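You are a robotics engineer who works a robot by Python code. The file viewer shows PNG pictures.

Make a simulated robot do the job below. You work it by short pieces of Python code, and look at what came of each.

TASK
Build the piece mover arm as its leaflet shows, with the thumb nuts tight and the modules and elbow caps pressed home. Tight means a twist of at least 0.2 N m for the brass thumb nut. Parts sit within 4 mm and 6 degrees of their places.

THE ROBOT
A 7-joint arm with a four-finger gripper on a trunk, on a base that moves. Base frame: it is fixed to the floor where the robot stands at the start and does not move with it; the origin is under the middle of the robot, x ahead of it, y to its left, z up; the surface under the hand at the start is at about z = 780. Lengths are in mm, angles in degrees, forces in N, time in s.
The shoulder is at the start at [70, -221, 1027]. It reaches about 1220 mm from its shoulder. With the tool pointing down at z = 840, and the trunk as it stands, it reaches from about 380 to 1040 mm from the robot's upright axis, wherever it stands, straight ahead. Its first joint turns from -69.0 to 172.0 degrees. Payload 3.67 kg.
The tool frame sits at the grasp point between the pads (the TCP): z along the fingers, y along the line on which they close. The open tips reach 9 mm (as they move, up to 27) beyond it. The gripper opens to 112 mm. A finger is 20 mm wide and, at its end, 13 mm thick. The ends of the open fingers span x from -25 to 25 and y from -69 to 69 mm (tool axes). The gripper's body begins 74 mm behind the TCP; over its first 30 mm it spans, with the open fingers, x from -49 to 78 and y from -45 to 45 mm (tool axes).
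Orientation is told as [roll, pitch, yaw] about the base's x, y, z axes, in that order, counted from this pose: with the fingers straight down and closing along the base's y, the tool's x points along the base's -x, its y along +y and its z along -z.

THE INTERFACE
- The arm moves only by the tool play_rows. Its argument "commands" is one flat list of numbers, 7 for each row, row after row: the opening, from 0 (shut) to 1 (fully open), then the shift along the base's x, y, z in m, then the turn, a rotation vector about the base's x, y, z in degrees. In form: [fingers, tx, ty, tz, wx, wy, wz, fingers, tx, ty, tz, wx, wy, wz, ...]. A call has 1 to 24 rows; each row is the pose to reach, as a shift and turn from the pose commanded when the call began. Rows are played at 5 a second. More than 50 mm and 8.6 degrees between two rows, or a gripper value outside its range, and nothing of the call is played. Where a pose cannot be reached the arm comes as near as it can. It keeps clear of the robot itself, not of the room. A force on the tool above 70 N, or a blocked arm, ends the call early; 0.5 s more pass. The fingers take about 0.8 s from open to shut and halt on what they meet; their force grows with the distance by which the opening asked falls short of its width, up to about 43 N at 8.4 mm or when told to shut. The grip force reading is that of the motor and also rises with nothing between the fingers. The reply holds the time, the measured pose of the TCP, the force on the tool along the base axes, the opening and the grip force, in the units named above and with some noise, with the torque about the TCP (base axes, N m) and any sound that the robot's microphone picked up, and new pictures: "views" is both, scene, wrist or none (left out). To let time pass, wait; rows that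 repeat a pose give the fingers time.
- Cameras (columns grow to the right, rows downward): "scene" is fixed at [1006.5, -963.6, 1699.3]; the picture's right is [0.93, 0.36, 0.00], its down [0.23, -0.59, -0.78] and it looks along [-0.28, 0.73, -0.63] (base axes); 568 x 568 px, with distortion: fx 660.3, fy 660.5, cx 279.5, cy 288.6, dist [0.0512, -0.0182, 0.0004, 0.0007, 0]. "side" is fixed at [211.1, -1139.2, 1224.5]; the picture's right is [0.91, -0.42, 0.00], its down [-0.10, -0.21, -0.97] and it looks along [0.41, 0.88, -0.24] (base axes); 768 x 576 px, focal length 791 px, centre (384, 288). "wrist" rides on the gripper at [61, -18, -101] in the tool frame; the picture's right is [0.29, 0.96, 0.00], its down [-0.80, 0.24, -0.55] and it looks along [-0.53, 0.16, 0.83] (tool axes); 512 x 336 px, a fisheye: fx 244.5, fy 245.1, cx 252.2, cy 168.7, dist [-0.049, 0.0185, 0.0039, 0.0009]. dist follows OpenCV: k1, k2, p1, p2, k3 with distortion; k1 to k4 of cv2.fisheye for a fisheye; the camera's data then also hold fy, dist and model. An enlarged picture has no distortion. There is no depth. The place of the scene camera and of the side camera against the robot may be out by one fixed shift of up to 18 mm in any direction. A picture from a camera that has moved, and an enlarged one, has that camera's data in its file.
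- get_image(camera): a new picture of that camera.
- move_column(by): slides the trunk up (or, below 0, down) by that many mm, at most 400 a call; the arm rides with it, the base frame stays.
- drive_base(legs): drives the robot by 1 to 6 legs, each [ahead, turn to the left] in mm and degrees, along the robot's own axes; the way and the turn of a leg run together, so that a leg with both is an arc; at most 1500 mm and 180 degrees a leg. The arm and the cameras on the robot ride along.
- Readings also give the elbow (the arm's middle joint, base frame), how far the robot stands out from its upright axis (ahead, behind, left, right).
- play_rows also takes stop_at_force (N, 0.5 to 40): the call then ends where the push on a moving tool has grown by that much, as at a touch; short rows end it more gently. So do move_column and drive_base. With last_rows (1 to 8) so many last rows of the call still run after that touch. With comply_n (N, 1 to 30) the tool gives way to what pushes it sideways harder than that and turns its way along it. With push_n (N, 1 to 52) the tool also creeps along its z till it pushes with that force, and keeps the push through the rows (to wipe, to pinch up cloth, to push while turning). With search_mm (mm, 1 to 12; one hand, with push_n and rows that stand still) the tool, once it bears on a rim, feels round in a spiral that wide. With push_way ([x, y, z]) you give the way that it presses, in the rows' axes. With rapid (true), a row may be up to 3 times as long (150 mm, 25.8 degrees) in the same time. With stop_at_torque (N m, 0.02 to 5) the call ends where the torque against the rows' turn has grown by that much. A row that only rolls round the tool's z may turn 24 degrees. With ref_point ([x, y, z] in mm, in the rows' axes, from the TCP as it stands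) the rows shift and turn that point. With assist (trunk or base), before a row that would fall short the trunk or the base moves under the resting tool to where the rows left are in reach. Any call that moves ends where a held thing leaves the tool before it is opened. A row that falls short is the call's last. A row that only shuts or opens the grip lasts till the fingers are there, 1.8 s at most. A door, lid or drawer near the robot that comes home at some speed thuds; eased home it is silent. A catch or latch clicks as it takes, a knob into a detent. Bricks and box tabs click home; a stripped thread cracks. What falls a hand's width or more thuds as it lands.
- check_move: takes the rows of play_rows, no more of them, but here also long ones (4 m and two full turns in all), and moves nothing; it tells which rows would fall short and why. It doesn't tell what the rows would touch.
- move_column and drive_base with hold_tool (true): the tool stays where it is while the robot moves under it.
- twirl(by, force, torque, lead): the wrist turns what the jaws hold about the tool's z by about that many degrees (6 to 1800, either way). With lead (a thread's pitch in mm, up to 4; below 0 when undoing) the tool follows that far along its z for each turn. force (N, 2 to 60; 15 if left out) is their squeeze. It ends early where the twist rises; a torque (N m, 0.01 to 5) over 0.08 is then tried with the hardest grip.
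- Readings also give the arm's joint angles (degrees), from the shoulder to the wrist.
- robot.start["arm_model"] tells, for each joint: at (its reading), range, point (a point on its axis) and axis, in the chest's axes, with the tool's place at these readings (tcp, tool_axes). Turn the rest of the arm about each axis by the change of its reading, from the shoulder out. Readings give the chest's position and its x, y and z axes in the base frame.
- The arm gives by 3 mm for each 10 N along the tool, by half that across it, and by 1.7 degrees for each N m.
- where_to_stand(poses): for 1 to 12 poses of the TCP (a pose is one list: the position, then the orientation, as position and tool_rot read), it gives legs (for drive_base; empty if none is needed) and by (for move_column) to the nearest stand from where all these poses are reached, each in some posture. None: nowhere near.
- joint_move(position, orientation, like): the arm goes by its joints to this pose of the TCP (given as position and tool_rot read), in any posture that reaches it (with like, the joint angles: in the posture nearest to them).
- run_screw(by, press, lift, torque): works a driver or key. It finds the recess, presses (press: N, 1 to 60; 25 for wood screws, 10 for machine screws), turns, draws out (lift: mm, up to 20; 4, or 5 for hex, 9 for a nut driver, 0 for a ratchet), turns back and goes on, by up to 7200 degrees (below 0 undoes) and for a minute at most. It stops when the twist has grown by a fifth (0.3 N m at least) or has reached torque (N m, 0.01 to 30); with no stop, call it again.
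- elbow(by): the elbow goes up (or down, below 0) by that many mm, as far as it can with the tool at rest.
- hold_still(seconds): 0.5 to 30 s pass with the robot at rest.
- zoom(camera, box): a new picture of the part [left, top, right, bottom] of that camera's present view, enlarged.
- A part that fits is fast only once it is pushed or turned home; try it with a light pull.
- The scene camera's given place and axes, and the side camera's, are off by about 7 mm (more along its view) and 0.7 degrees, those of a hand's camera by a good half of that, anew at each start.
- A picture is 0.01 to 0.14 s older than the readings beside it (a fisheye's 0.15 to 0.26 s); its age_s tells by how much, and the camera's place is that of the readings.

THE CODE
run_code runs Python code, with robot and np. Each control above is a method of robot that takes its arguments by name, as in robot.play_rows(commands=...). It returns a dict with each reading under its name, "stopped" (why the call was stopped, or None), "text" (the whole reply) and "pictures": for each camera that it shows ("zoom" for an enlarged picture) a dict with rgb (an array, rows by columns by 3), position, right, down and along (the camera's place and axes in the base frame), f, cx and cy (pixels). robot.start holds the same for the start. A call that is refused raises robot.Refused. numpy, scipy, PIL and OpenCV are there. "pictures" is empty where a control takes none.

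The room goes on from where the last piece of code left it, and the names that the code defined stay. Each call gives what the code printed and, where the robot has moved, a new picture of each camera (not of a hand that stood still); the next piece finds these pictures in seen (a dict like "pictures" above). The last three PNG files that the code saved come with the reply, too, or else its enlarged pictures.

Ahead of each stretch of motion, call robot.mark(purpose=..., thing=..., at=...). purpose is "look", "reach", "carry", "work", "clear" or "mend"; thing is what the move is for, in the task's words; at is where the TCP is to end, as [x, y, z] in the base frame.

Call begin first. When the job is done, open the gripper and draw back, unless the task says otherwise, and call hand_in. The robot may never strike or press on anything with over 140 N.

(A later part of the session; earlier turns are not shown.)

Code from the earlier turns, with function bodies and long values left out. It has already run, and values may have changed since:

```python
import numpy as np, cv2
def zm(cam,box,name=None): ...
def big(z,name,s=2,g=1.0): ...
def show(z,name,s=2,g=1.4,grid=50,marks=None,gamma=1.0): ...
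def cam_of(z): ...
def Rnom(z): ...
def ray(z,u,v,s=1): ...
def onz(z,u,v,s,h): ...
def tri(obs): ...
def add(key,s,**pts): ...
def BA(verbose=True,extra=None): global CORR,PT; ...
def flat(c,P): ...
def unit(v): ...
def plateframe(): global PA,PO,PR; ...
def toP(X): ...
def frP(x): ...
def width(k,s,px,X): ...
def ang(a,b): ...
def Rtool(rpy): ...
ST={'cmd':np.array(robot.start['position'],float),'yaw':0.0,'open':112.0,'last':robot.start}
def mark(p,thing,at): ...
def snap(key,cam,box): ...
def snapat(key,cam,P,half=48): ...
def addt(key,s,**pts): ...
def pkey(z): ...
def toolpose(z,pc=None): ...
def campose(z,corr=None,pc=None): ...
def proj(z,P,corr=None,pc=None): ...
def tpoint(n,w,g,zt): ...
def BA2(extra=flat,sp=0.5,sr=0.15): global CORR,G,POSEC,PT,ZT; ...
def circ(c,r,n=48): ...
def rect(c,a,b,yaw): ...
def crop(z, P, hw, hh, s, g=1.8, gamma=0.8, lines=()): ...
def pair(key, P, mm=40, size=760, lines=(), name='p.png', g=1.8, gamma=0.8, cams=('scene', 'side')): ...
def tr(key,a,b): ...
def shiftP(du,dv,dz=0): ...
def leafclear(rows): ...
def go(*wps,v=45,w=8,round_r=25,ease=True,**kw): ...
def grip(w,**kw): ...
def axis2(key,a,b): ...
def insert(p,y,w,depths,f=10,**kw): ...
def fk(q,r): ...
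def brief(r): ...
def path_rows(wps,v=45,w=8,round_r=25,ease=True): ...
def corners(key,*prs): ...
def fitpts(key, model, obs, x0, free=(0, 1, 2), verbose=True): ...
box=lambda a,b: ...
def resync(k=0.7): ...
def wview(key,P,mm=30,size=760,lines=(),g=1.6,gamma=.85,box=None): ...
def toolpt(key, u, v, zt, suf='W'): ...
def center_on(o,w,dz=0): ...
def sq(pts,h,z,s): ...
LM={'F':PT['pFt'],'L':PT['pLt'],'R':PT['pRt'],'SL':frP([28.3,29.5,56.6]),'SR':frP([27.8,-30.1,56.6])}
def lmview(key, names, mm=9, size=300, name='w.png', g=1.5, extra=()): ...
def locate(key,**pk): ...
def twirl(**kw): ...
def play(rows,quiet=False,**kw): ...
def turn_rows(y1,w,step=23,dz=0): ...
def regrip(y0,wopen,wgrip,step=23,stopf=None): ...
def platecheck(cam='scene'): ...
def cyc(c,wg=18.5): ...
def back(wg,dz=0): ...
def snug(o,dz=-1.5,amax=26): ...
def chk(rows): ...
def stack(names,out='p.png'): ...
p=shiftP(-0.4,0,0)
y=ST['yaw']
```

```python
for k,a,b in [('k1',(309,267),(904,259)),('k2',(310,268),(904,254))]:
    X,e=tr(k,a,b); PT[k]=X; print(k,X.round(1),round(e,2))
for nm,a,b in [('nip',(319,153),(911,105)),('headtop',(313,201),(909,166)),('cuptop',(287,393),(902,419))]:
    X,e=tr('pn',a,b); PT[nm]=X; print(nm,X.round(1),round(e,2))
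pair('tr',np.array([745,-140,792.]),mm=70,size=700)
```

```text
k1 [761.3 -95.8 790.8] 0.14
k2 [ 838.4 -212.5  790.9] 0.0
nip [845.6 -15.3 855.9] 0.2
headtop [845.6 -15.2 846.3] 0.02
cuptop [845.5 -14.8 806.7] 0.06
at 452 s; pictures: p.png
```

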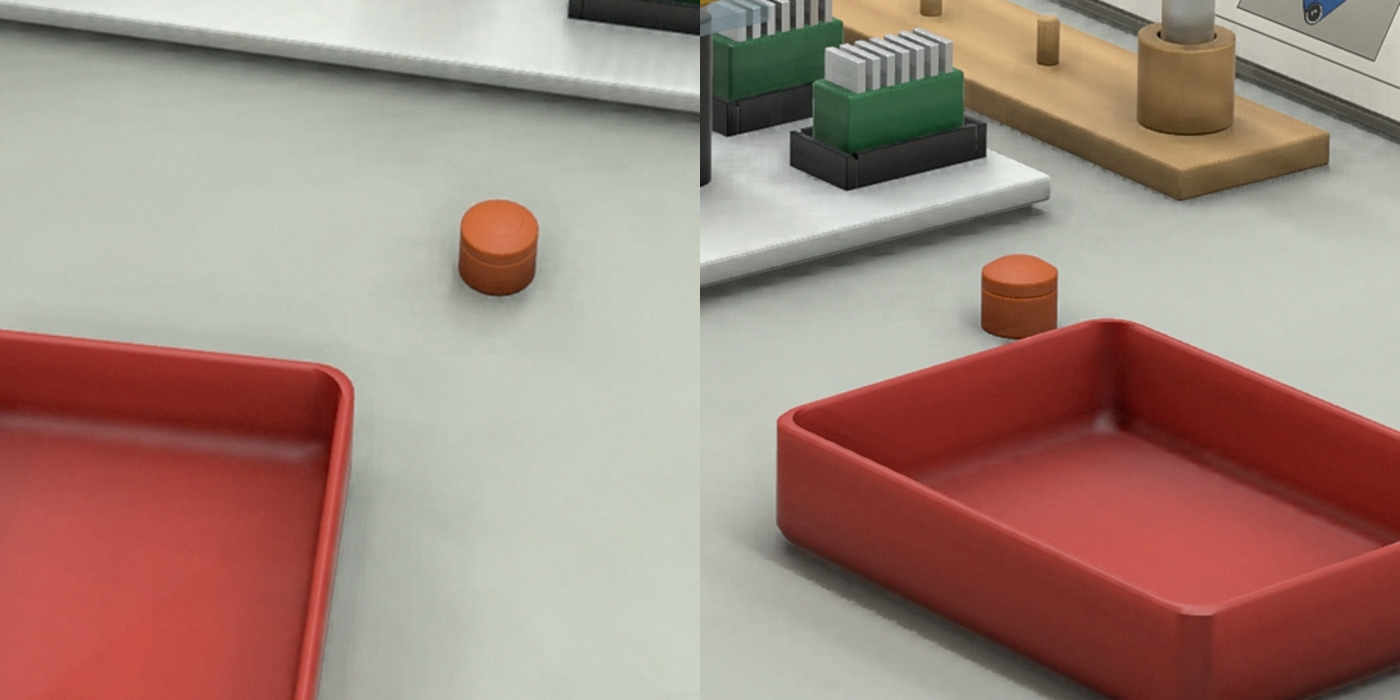

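```python
p=ST['cmd'].copy()
mark('clear','second blue link',[p[0],p[1],910])
play([[*p,ST['yaw'],31]])
y0=ST['yaw']; yC=-159.5
gC=np.r_[PT['k1'][:2]+[0.3,1.6],809.0]
mark('reach','first elbow cap',gC+[0,0,30])
r=go([p[0],p[1],905,y0,31],[p[0]+15,p[1]-8,925,y0+4,31],[gC[0]-10,gC[1],915,yC-4,31],[gC[0],gC[1],880,yC,31],[gC[0],gC[1],836,yC,31])
wview('k',PT['k1'],mm=30,size=700,box=[200,95,300,195]).save('w.png')
pair('pr',frP((-21.5,-80,70)),mm=20,size=600,name='a.png')
pair('pl',frP((-20.3,79.8,62)),mm=20,size=600,name='b.png')
pair('tb',frP((-117.6,0.4,64)),mm=20,size=600,name='c.png')
stack('abc')
```

```text
t 452.2 pos [582.2, -18.8, 878.6] P [-69.6 -38.9  90.2] cmdP [-69.  -38.2  90.3] rot [0.0, -0.1, 151.7] F [0.0, 0.3, 0.5] T [0.01, 0.0, 0.01] open 31.1 gf 0.0 j7 105.8
    ['mean force: [0.12, -0.52, 0.44]']
t 454.8 pos [762.2, -95.4, 835.6] P [  91.8 -149.5   47.2] cmdP [  91.4 -148.2   47.6] rot [-0.2, -0.1, -159.4] F [-0.4, -0.2, 0.1] T [-0.03, 0.0, 0.01] open 31.1 gf 0.1 j7 42.4
at 455 s; pictures: scene, wrist, side, w.png, p.png
```

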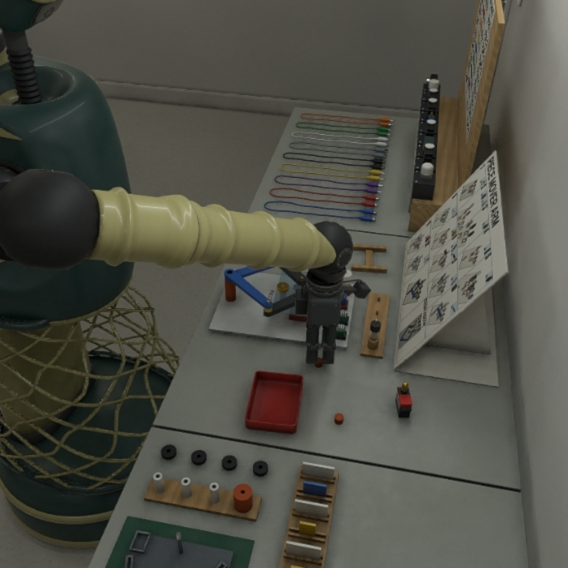

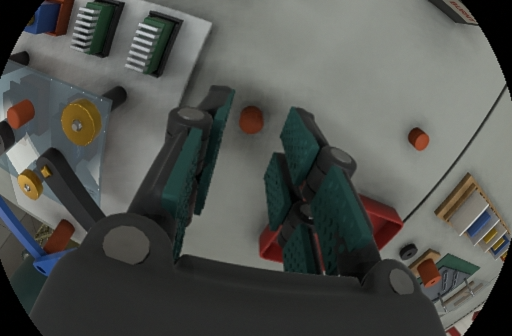

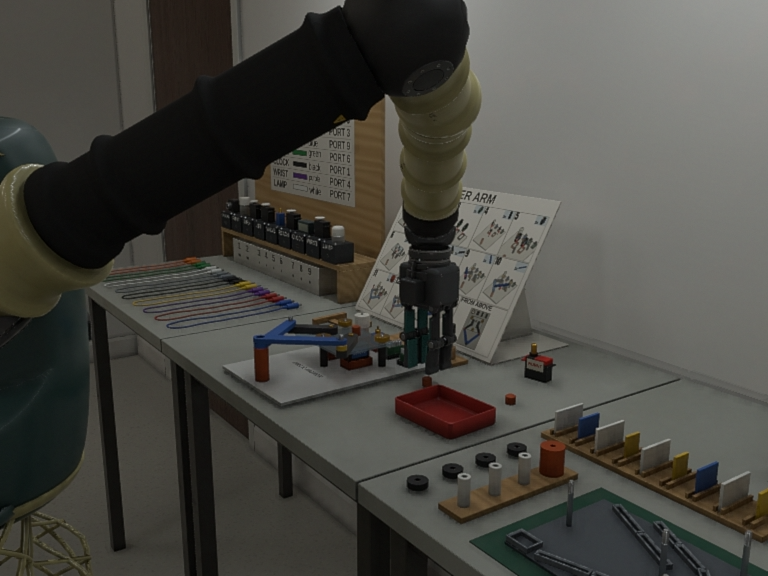

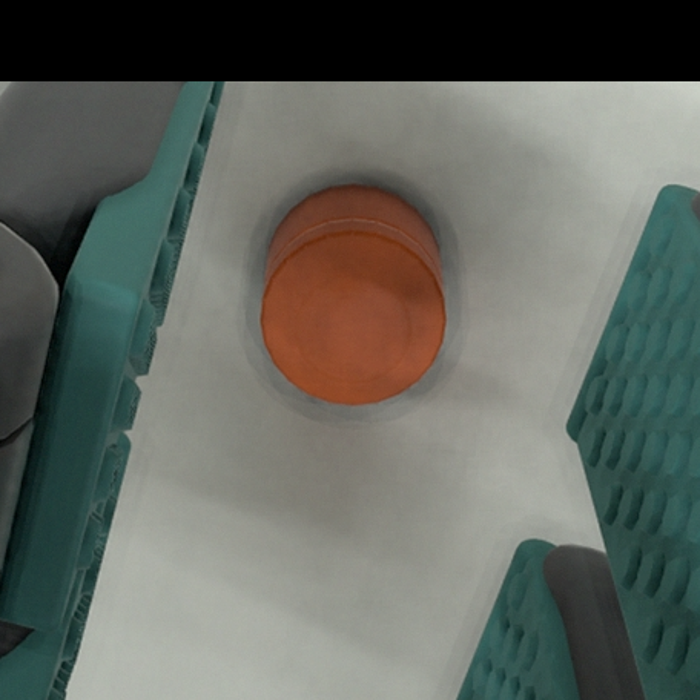

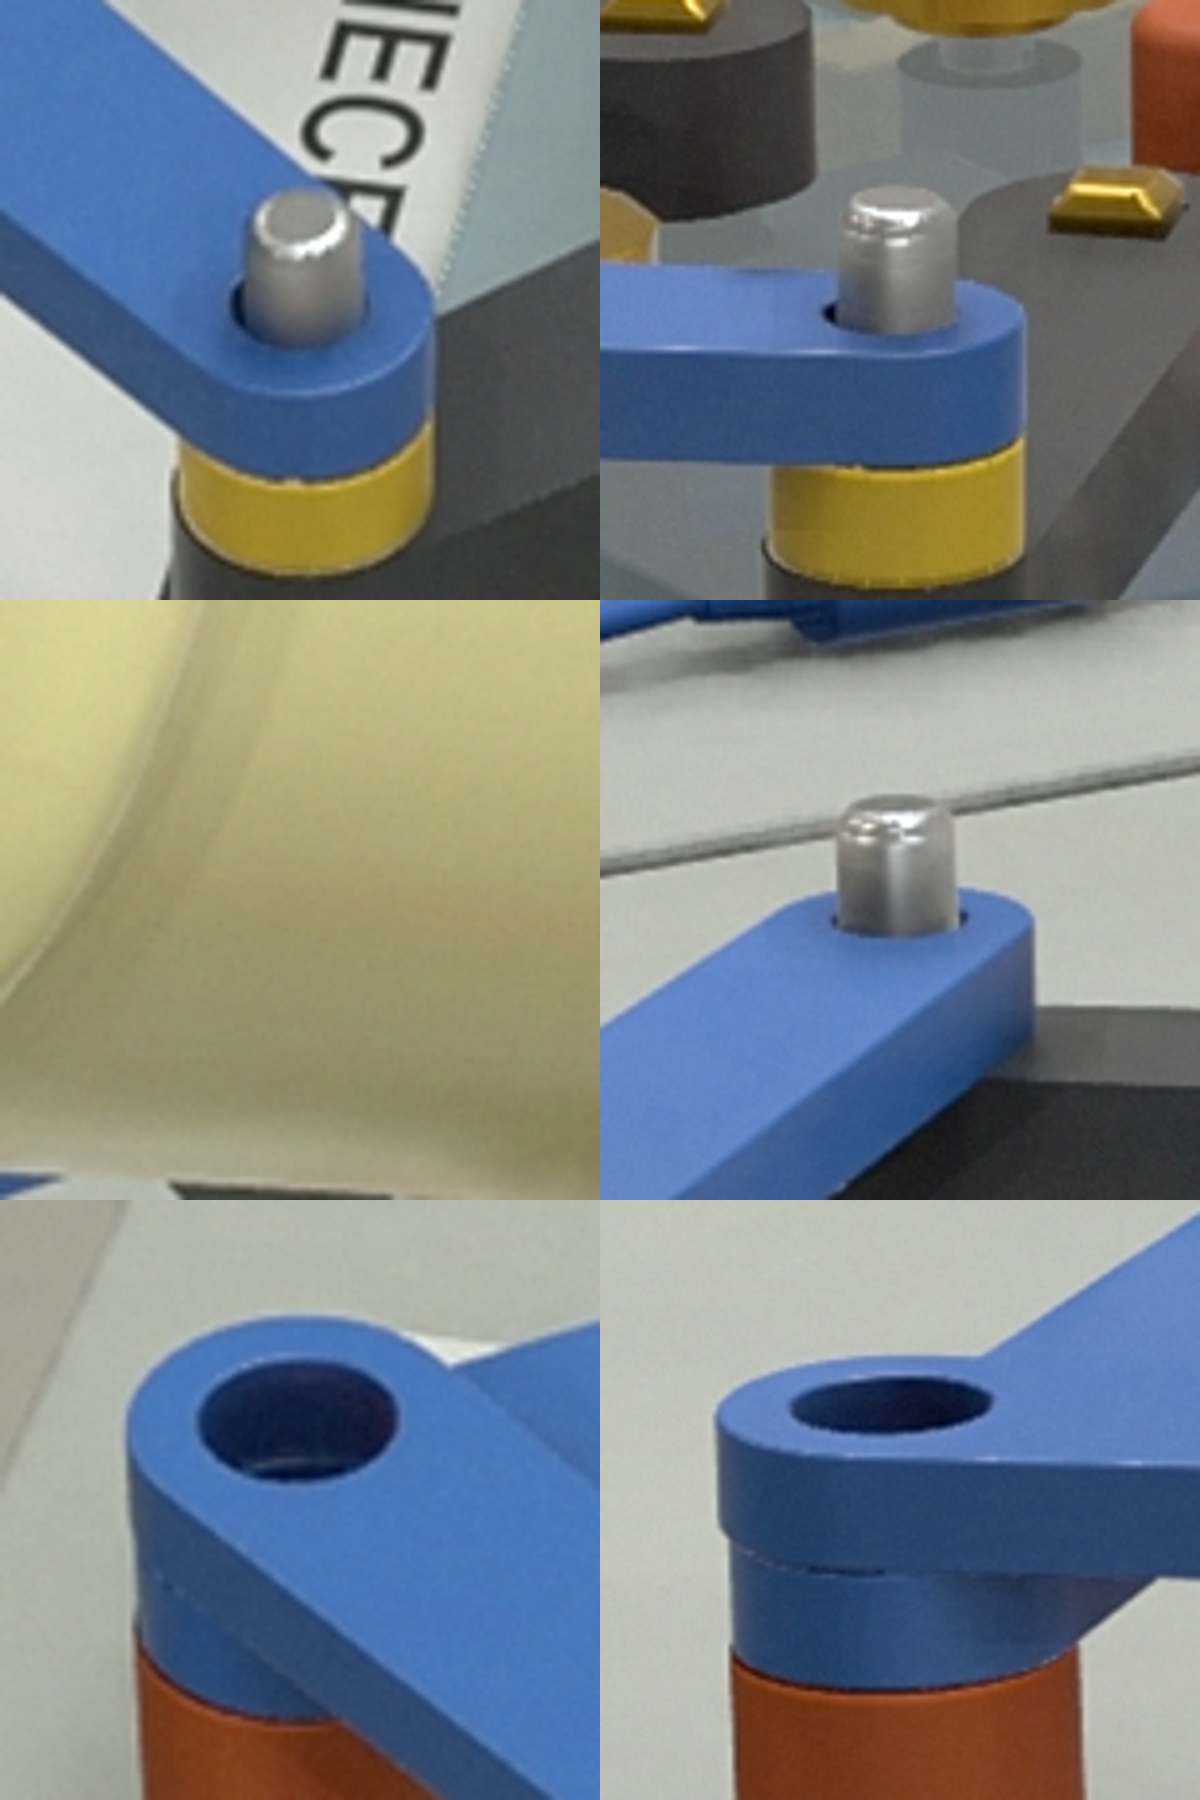

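```python
X,e=tr('pr',(301,211),(898,196)); LM['pr']=X; print(toP(X).round(2),e)
X,e=tr('tb',(298,220),(891,203)); LM['bh']=X; print(toP(X).round(2),e)
for zt in (43,45,47): print(toolpt('k',353,318,zt).round(2))
pair('k1',PT['k1']+[0,0,10],mm=35,size=700)
```

```text
[-21.49 -79.76  77.15] 0.28
[-117.52    0.96   70.37] 0.18
[ 2.7 -0.6 43. ]
[ 1.89 -0.36 45.  ]
[ 1.08 -0.13 47.  ]
at 455 s; pictures: p.png
```

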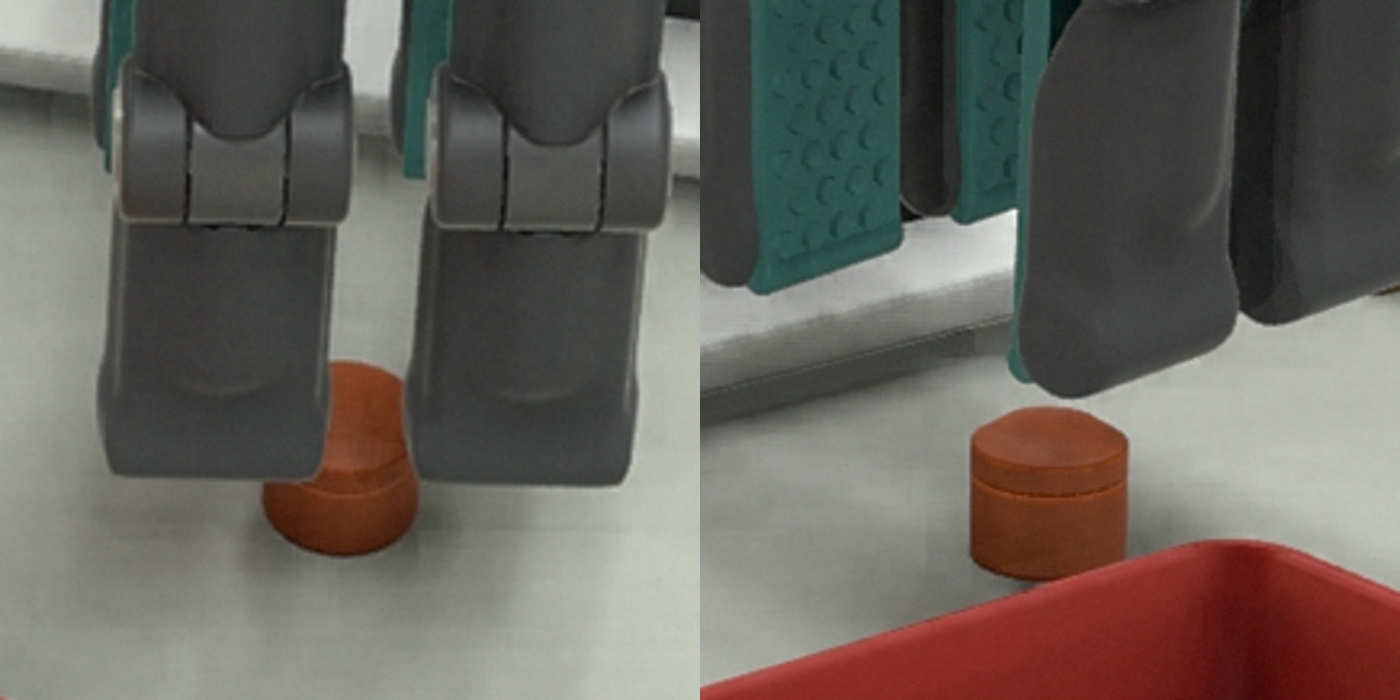

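```python
Rt=Rtool([0,0,yC]); g=ST['cmd']+Rt@np.array([1.3,-0.3,0]); g[2]=809.0
mark('reach','first elbow cap',g)
r=go([g[0],g[1],822,yC,28],[*g,yC,26],v=25)
wview('k',PT['k1'],mm=25,size=700,box=[210,100,310,200]).save('w.png')
pair('k1',PT['k1']+[0,0,0],mm=30,size=700)
```

```text
t 455.8 pos [762.3, -92.8, 808.8] P [  92.4 -146.9   20.4] cmdP [  92.7 -147.7   20.6] rot [-0.2, -0.1, -159.4] F [-0.2, -0.3, 0.0] T [-0.02, 0.03, -0.02] open 26.9 gf 0.1 j7 43.3
at 456 s; pictures: scene, wrist, side, w.png, p.png
```

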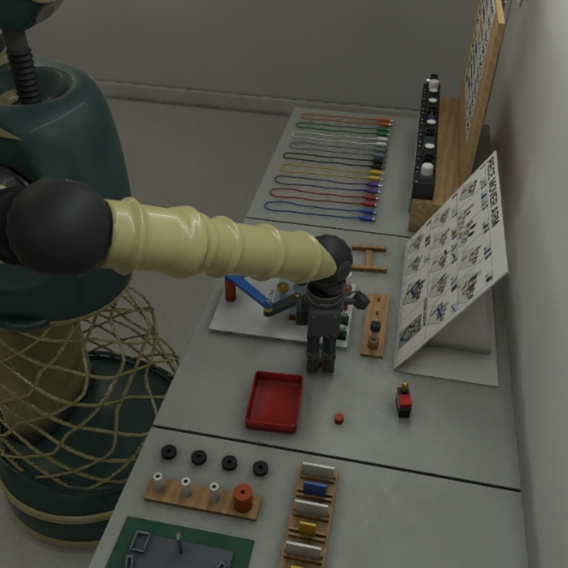

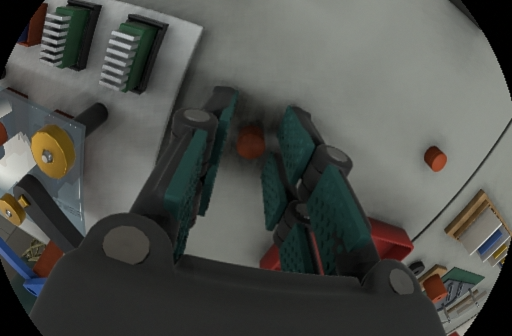

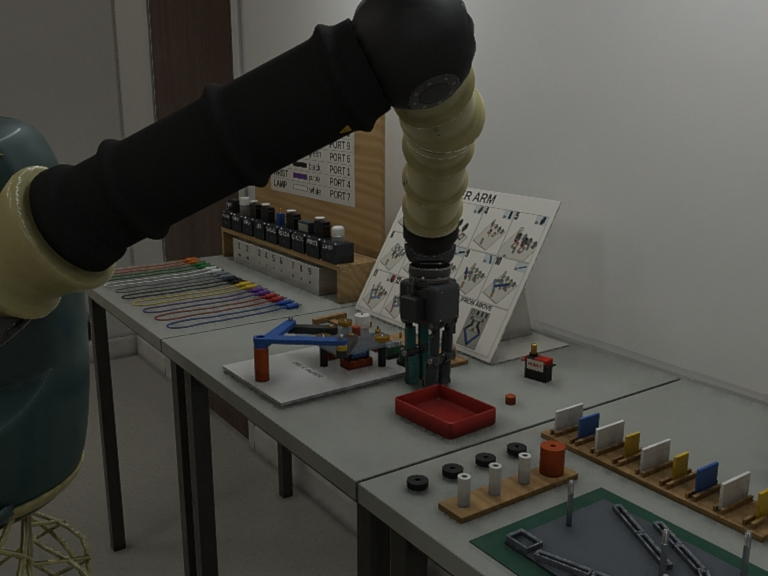

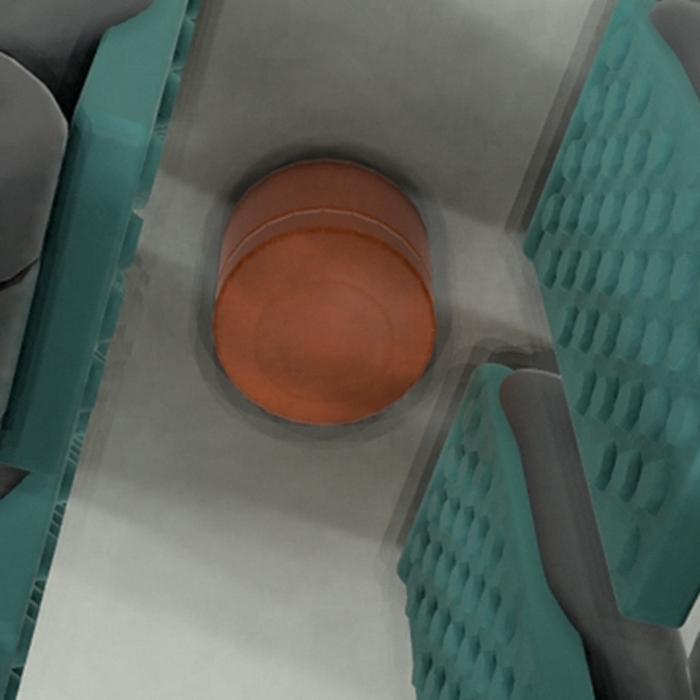

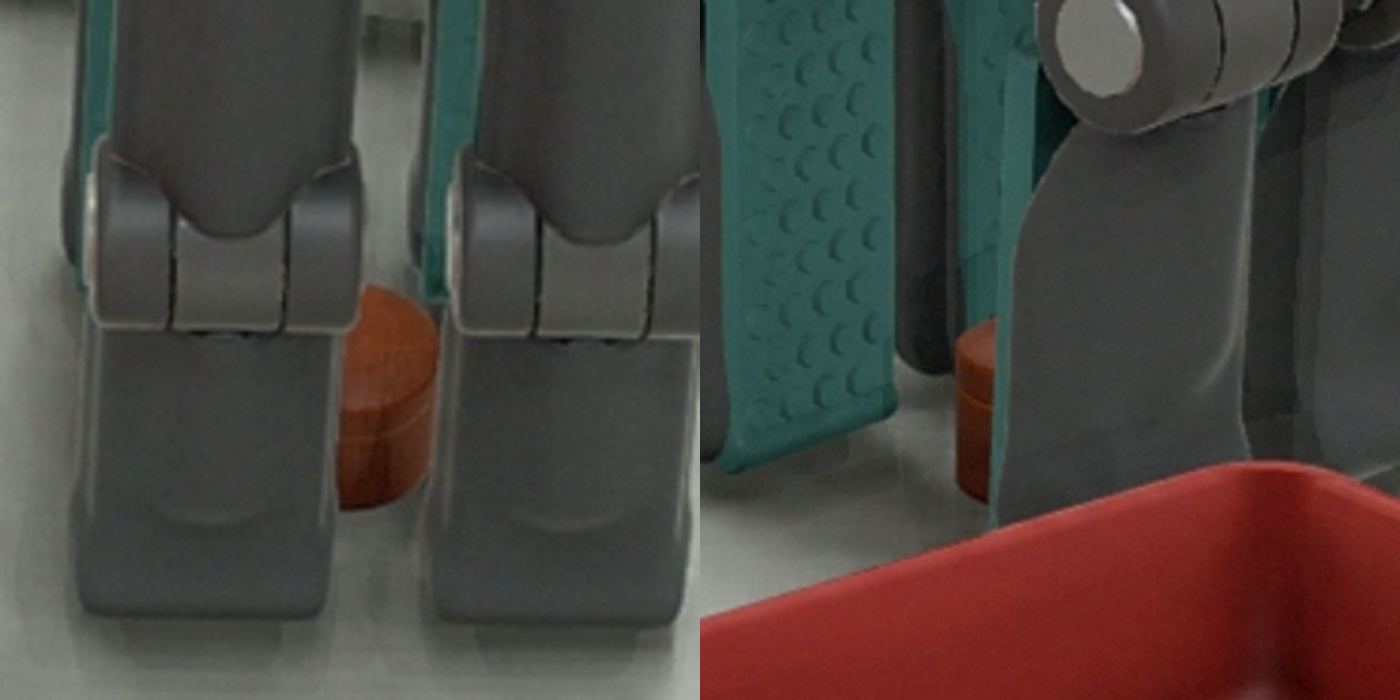

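```python
print(toolpt('k',325,326,18).round(2))
r=grip(0)
wview('k',PT['k1'],mm=25,size=700,box=[210,100,310,200]).save('w.png')
pair('k1',PT['k1']+[0,0,0],mm=30,size=700)
```

```text
[-0.58  0.26 18.  ]
t 456.6 pos [762.6, -92.6, 809.0] P [  92.7 -146.8   20.6] cmdP [  92.7 -147.7   20.6] rot [0.1, -0.1, -158.9] F [0.7, -0.6, 0.1] T [0.02, 0.04, 0.01] open 14.5 gf 42.8 j7 43.1
    ['mean force: [0.15, 0.09, 0.17]']
at 457 s; pictures: scene, wrist, side, w.png, p.png
```

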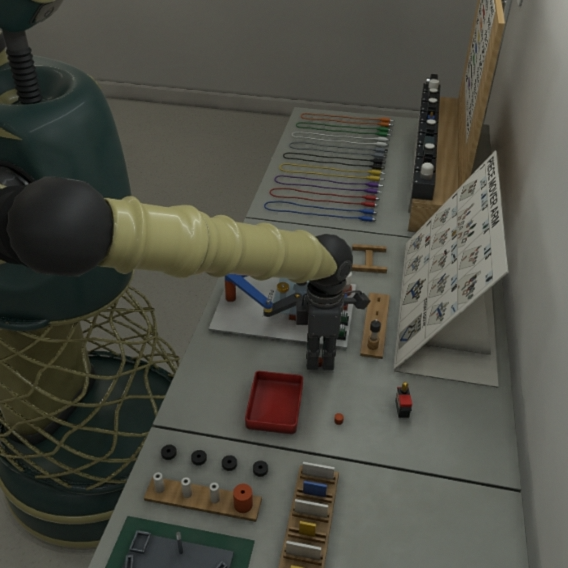

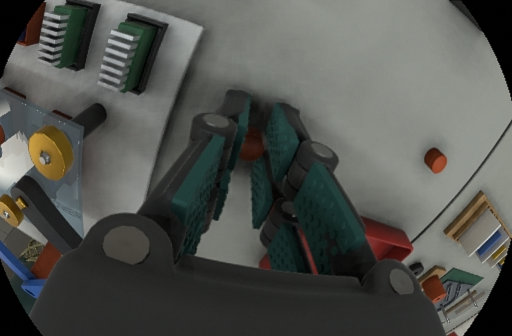

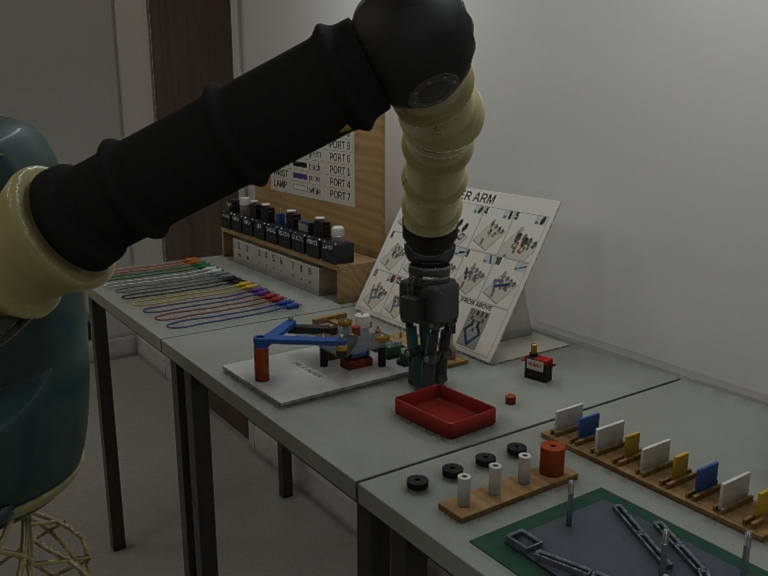

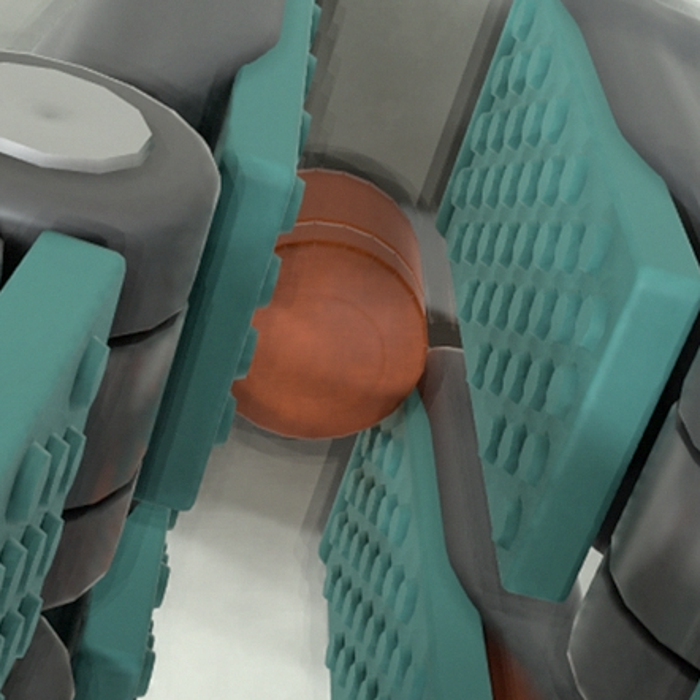

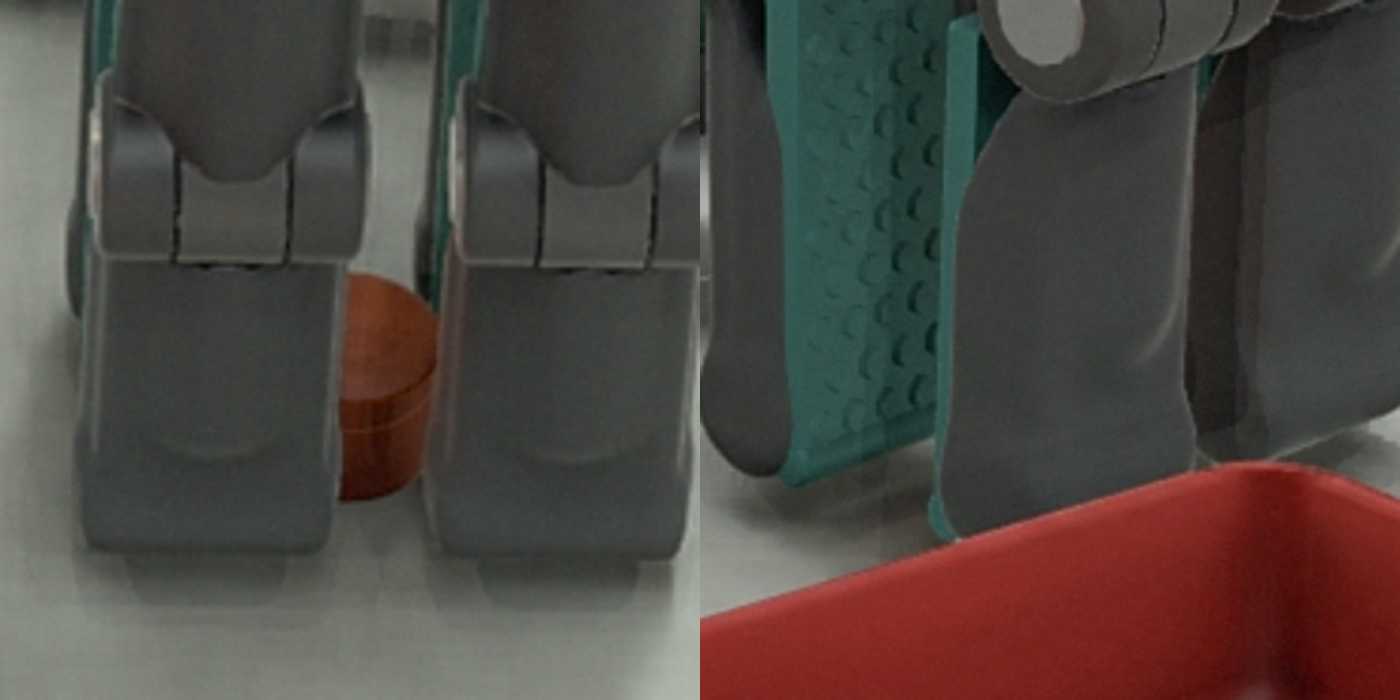

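```python
for zt in (17.5,18.5): print(toolpt('k',315,340,zt).round(2))
```

```text
[-1.87 -0.21 17.5 ]
[-2.4  -0.06 18.5 ]
at 457 s; pictures: none, as the robot has not moved
```

```python
g=ST['cmd']+Rtool([0,0,yC])@np.array([-2.0,0,0])
mark('mend','first elbow cap',g)
play([[*ST['cmd'],yC,20],[*g,yC,20],[*g,yC,20]])
r=grip(0)
wview('k',PT['k1'],mm=25,size=700,box=[210,100,310,200]).save('w.png')
pair('k1',PT['k1']+[0,0,0],mm=30,size=700)
```

```text
t 457.6 pos [760.3, -94.7, 808.9] P [  90.1 -148.4   20.5] cmdP [  90.7 -148.    20.6] rot [0.1, 0.0, -159.0] F [-0.3, 0.0, -0.3] T [-0.03, -0.02, 0.02] open 20.3 gf 0.0 j7 43.3
t 458.2 pos [760.5, -94.9, 808.7] P [  90.2 -148.6   20.3] cmdP [  90.7 -148.    20.6] rot [0.0, 0.0, -159.0] F [-0.7, 0.0, 0.1] T [0.02, -0.01, -0.02] open 12.1 gf 42.8 j7 43.2
    ['mean force: [-0.13, 0.16, 0.29]']
at 458 s; pictures: scene, wrist, side, w.png, p.png
```

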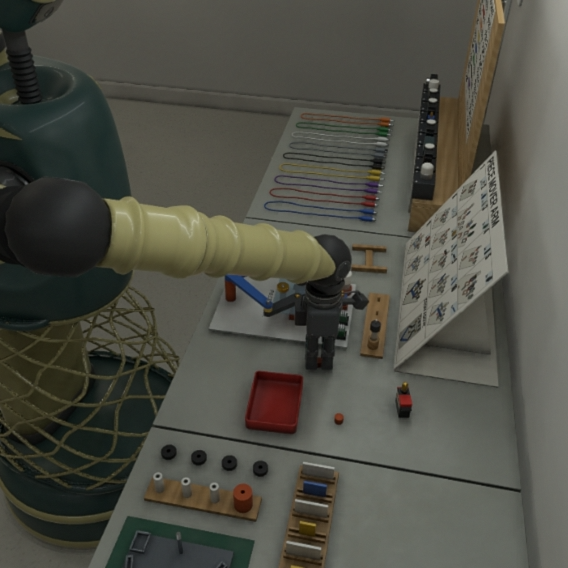

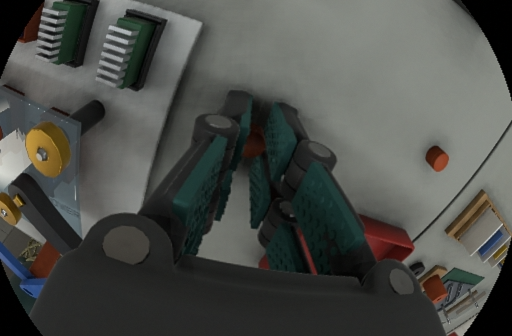

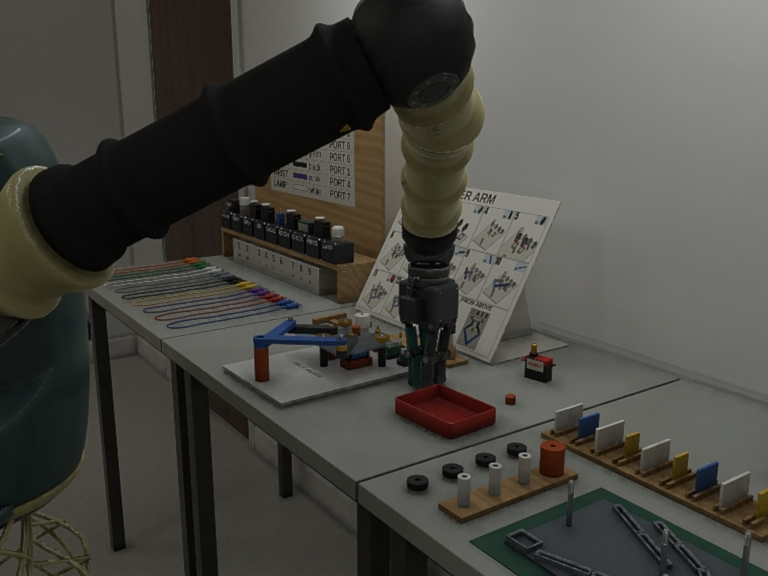

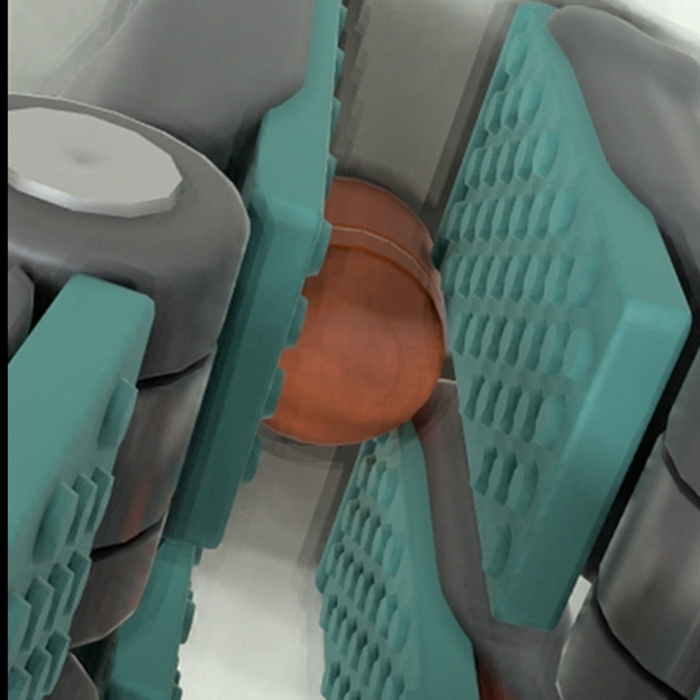

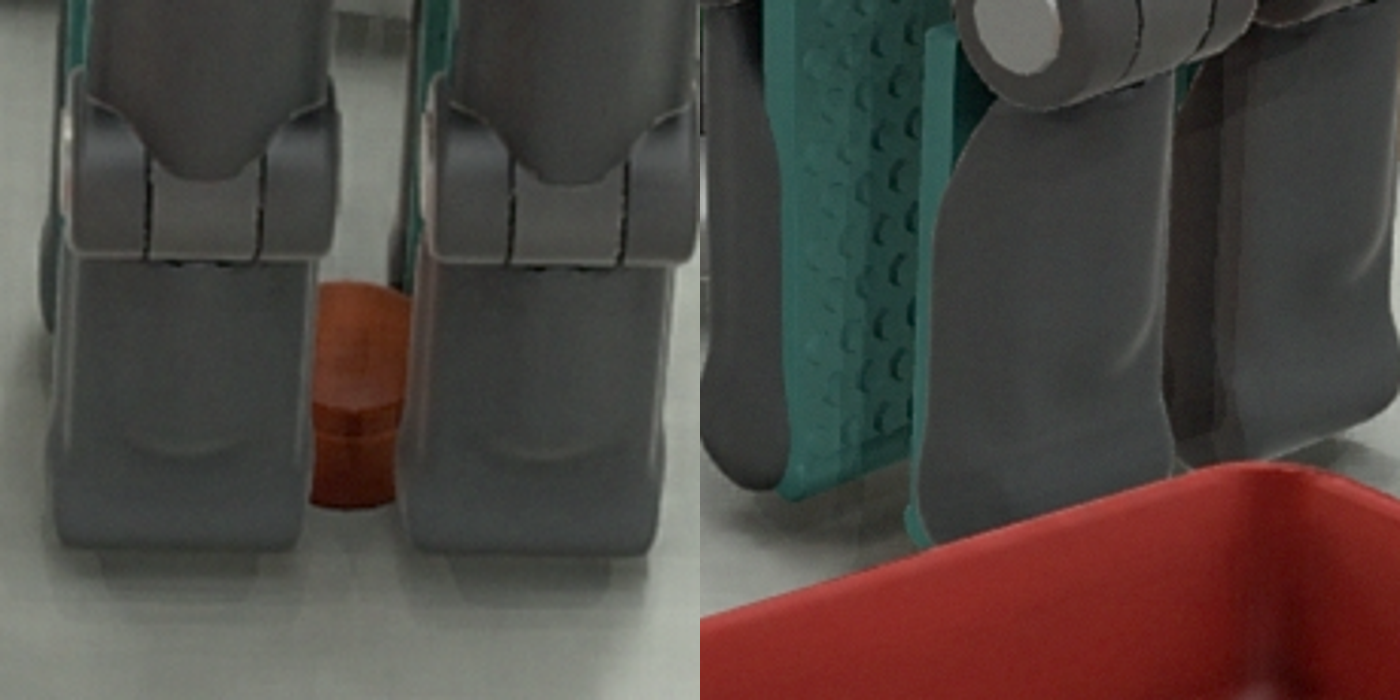

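```python
cp=toolpt('k',335,344,17.9); print(cp.round(2))
p=ST['cmd'].copy(); y0=ST['yaw']
tgt=LM['pl']+PR@np.array([0.6,1.2,0])+[0,0,28.7+22]
mark('carry','first elbow cap onto the left crank pin',tgt-[0,0,29])
r=go([p[0],p[1],885,y0,0],[p[0]-20,p[1]+25,930,y0,0],[tgt[0]+5,tgt[1]-8,935,y0,0],[*tgt,y0,0])
wview('k',LM['pl'],mm=22,size=700,box=[215,85,300,170]).save('w.png')
pair('pl',LM['pl']+[0,0,12],mm=30,size=700)
```

```text
[ 0.52 -0.04 17.9 ]
t 460.9 pos [608.4, 109.2, 908.2] P [-18.6  81.5 119.8] cmdP [-19.7  81.  119.5] rot [0.1, 0.0, -159.0] F [-0.4, 0.1, -0.5] T [0.02, -0.02, -0.02] open 11.8 gf 43.0 j7 63.4
at 461 s; pictures: scene, wrist, side, w.png, p.png
```

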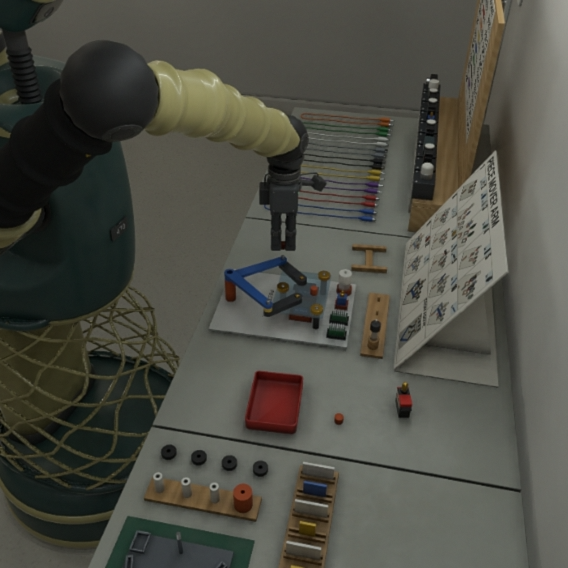

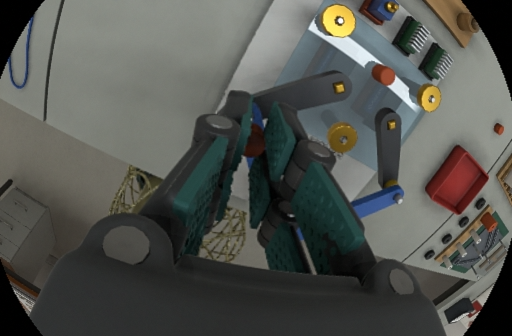

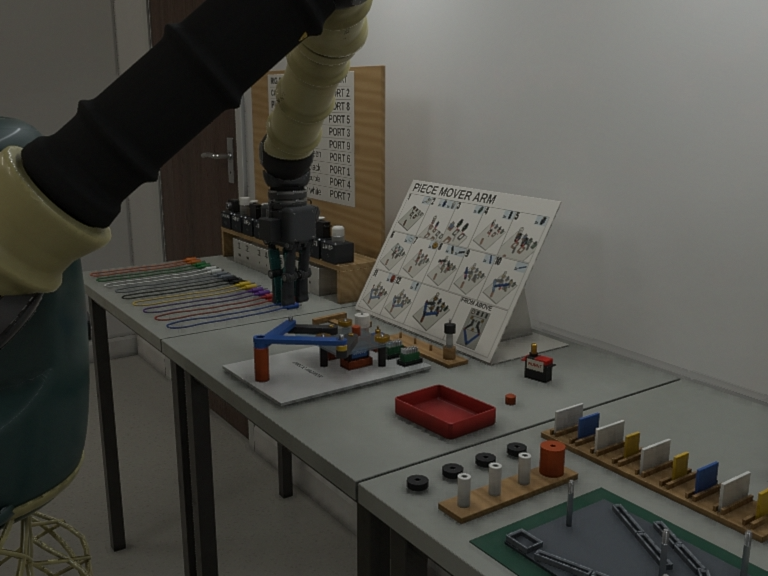

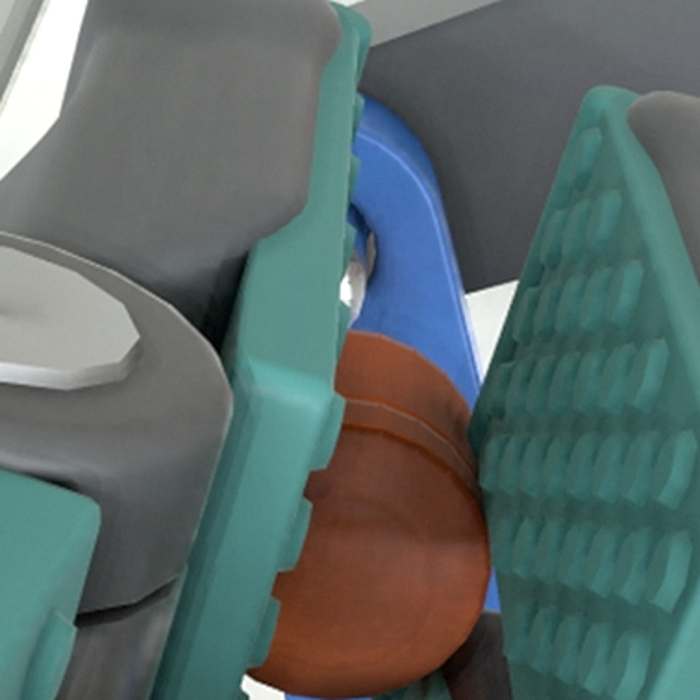

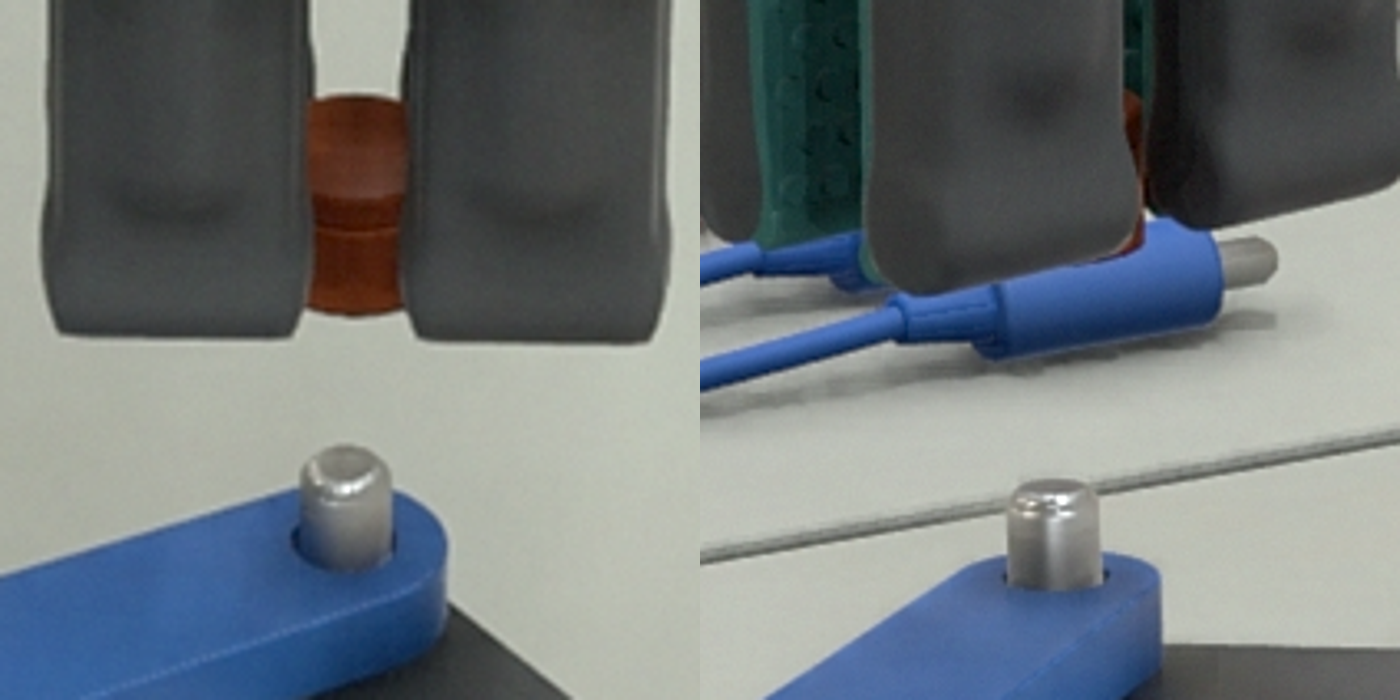

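```python
Pn,e=tr('pl',(346,460),(1053,487)); print(toP(Pn).round(2),e)
C,zb=axis2('pl',(356,255),(1146-93.5,235)); print(toP(C).round(2),zb-PO[2])
d=toP(Pn)-toP(C); print(d.round(2))
p=shiftP(d[0],d[1],-20)
r=go([*p,ST['yaw'],0],v=15)
pair('pl',LM['pl']+[0,0,2],mm=24,size=700)
```

```text
[-20.31  80.09  68.72] 0.46
[-19.72  79.67  90.92] 90.74015529945518
[ -0.6    0.42 -22.19]
t 462.1 pos [605.9, 108.7, 887.6] P [-21.2  81.5  99.2] cmdP [-20.3  81.4  99.5] rot [0.1, 0.0, -159.0] F [0.2, 0.1, -0.1] T [-0.01, -0.02, -0.02] open 11.8 gf 42.9 j7 64.4
at 462 s; pictures: scene, wrist, side, p.png
```

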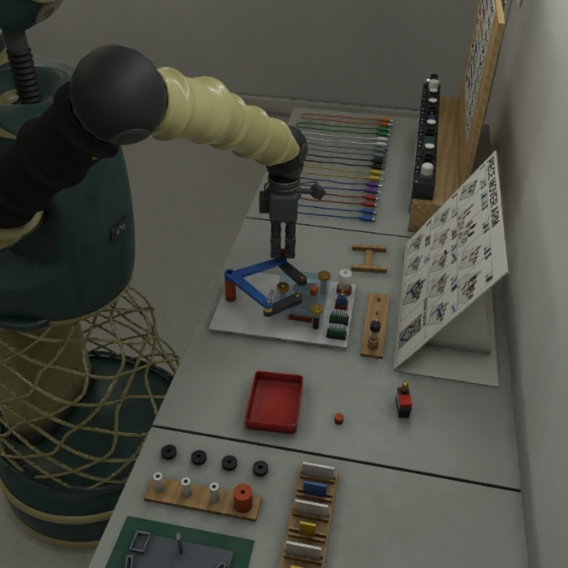

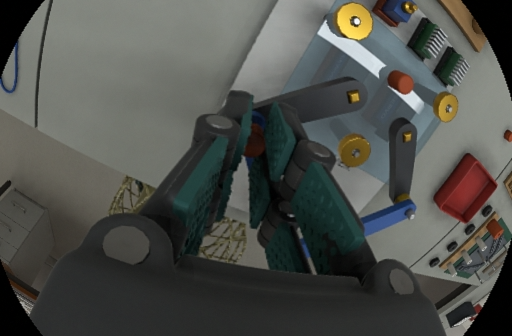

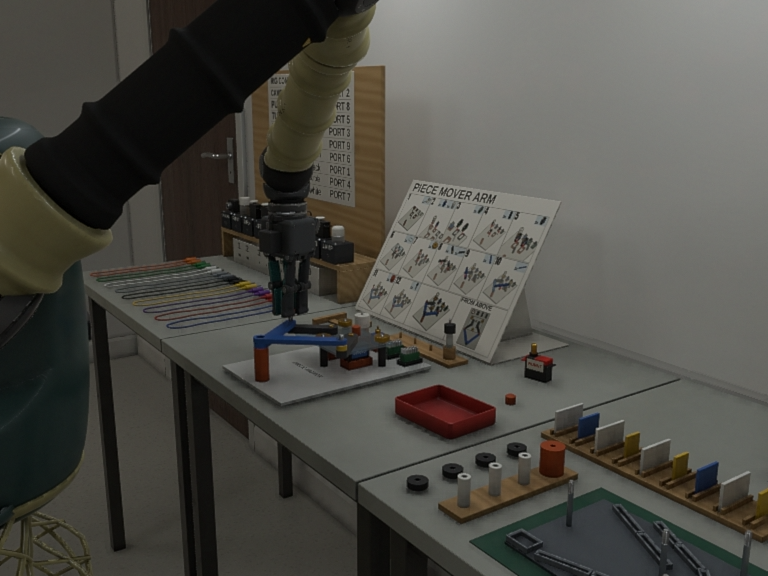

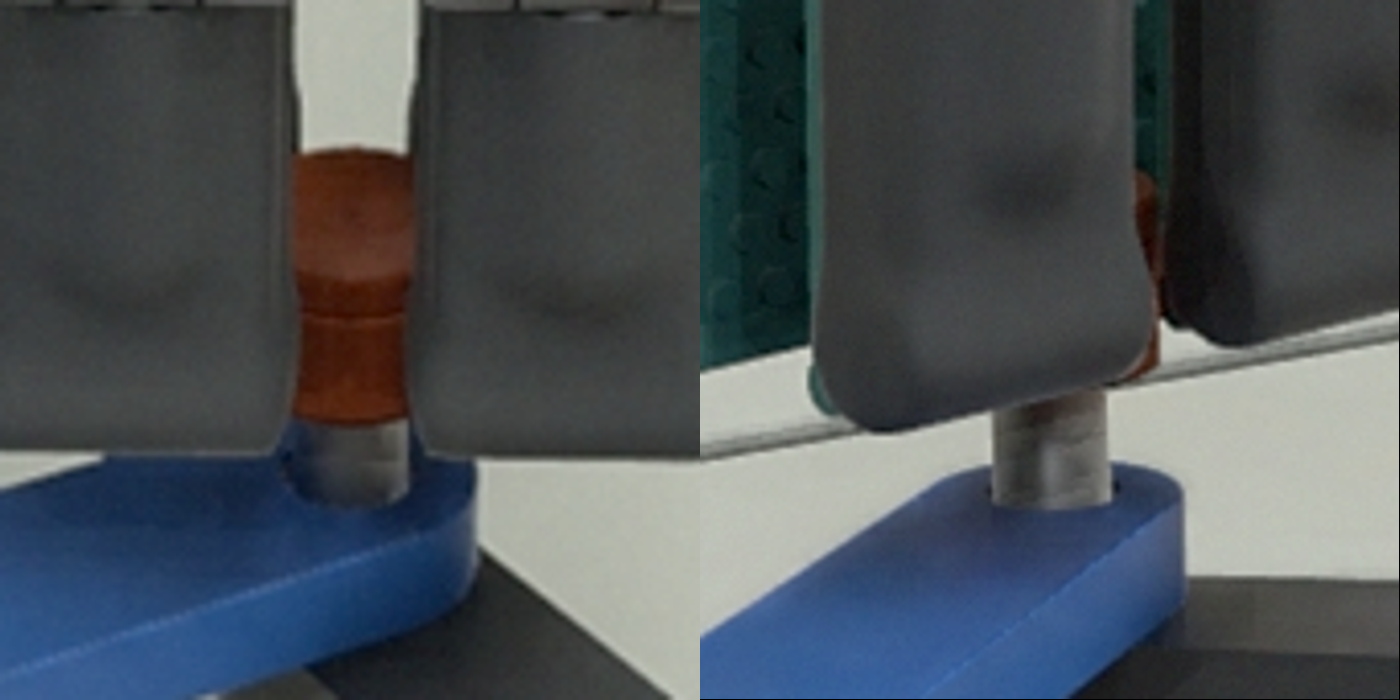

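```python
p=shiftP(0,-0.55,0)
r=insert(p,ST['yaw'],0,[1,3,5,7,9,11],f=5)
print(r['text'].split('\n')[-1] if 'heard' in r['text'] else '')
pair('pl',LM['pl']+[0,0,-3],mm=24,size=700)
```

```text
t 464.2 pos [606.6, 108.7, 879.8] P [-20.5  81.3  91.4] cmdP [-20.3  80.9  91.4] rot [0.1, 0.0, -159.0] F [-0.7, -0.1, 1.2] T [-0.05, -0.07, -0.03] open 11.8 gf 42.9 j7 64.9
    ['heard: snap', "stopped in row 6: the force on the tool changed by as much as was asked; the commanded pose now lies on the row's line, as far along as the tool got"]
stopped in row 6: the force on the tool changed by as much as was asked; the commanded pose now lies on the row's line, as far along as the tool got
at 464 s; pictures: scene, wrist, side, p.png
```

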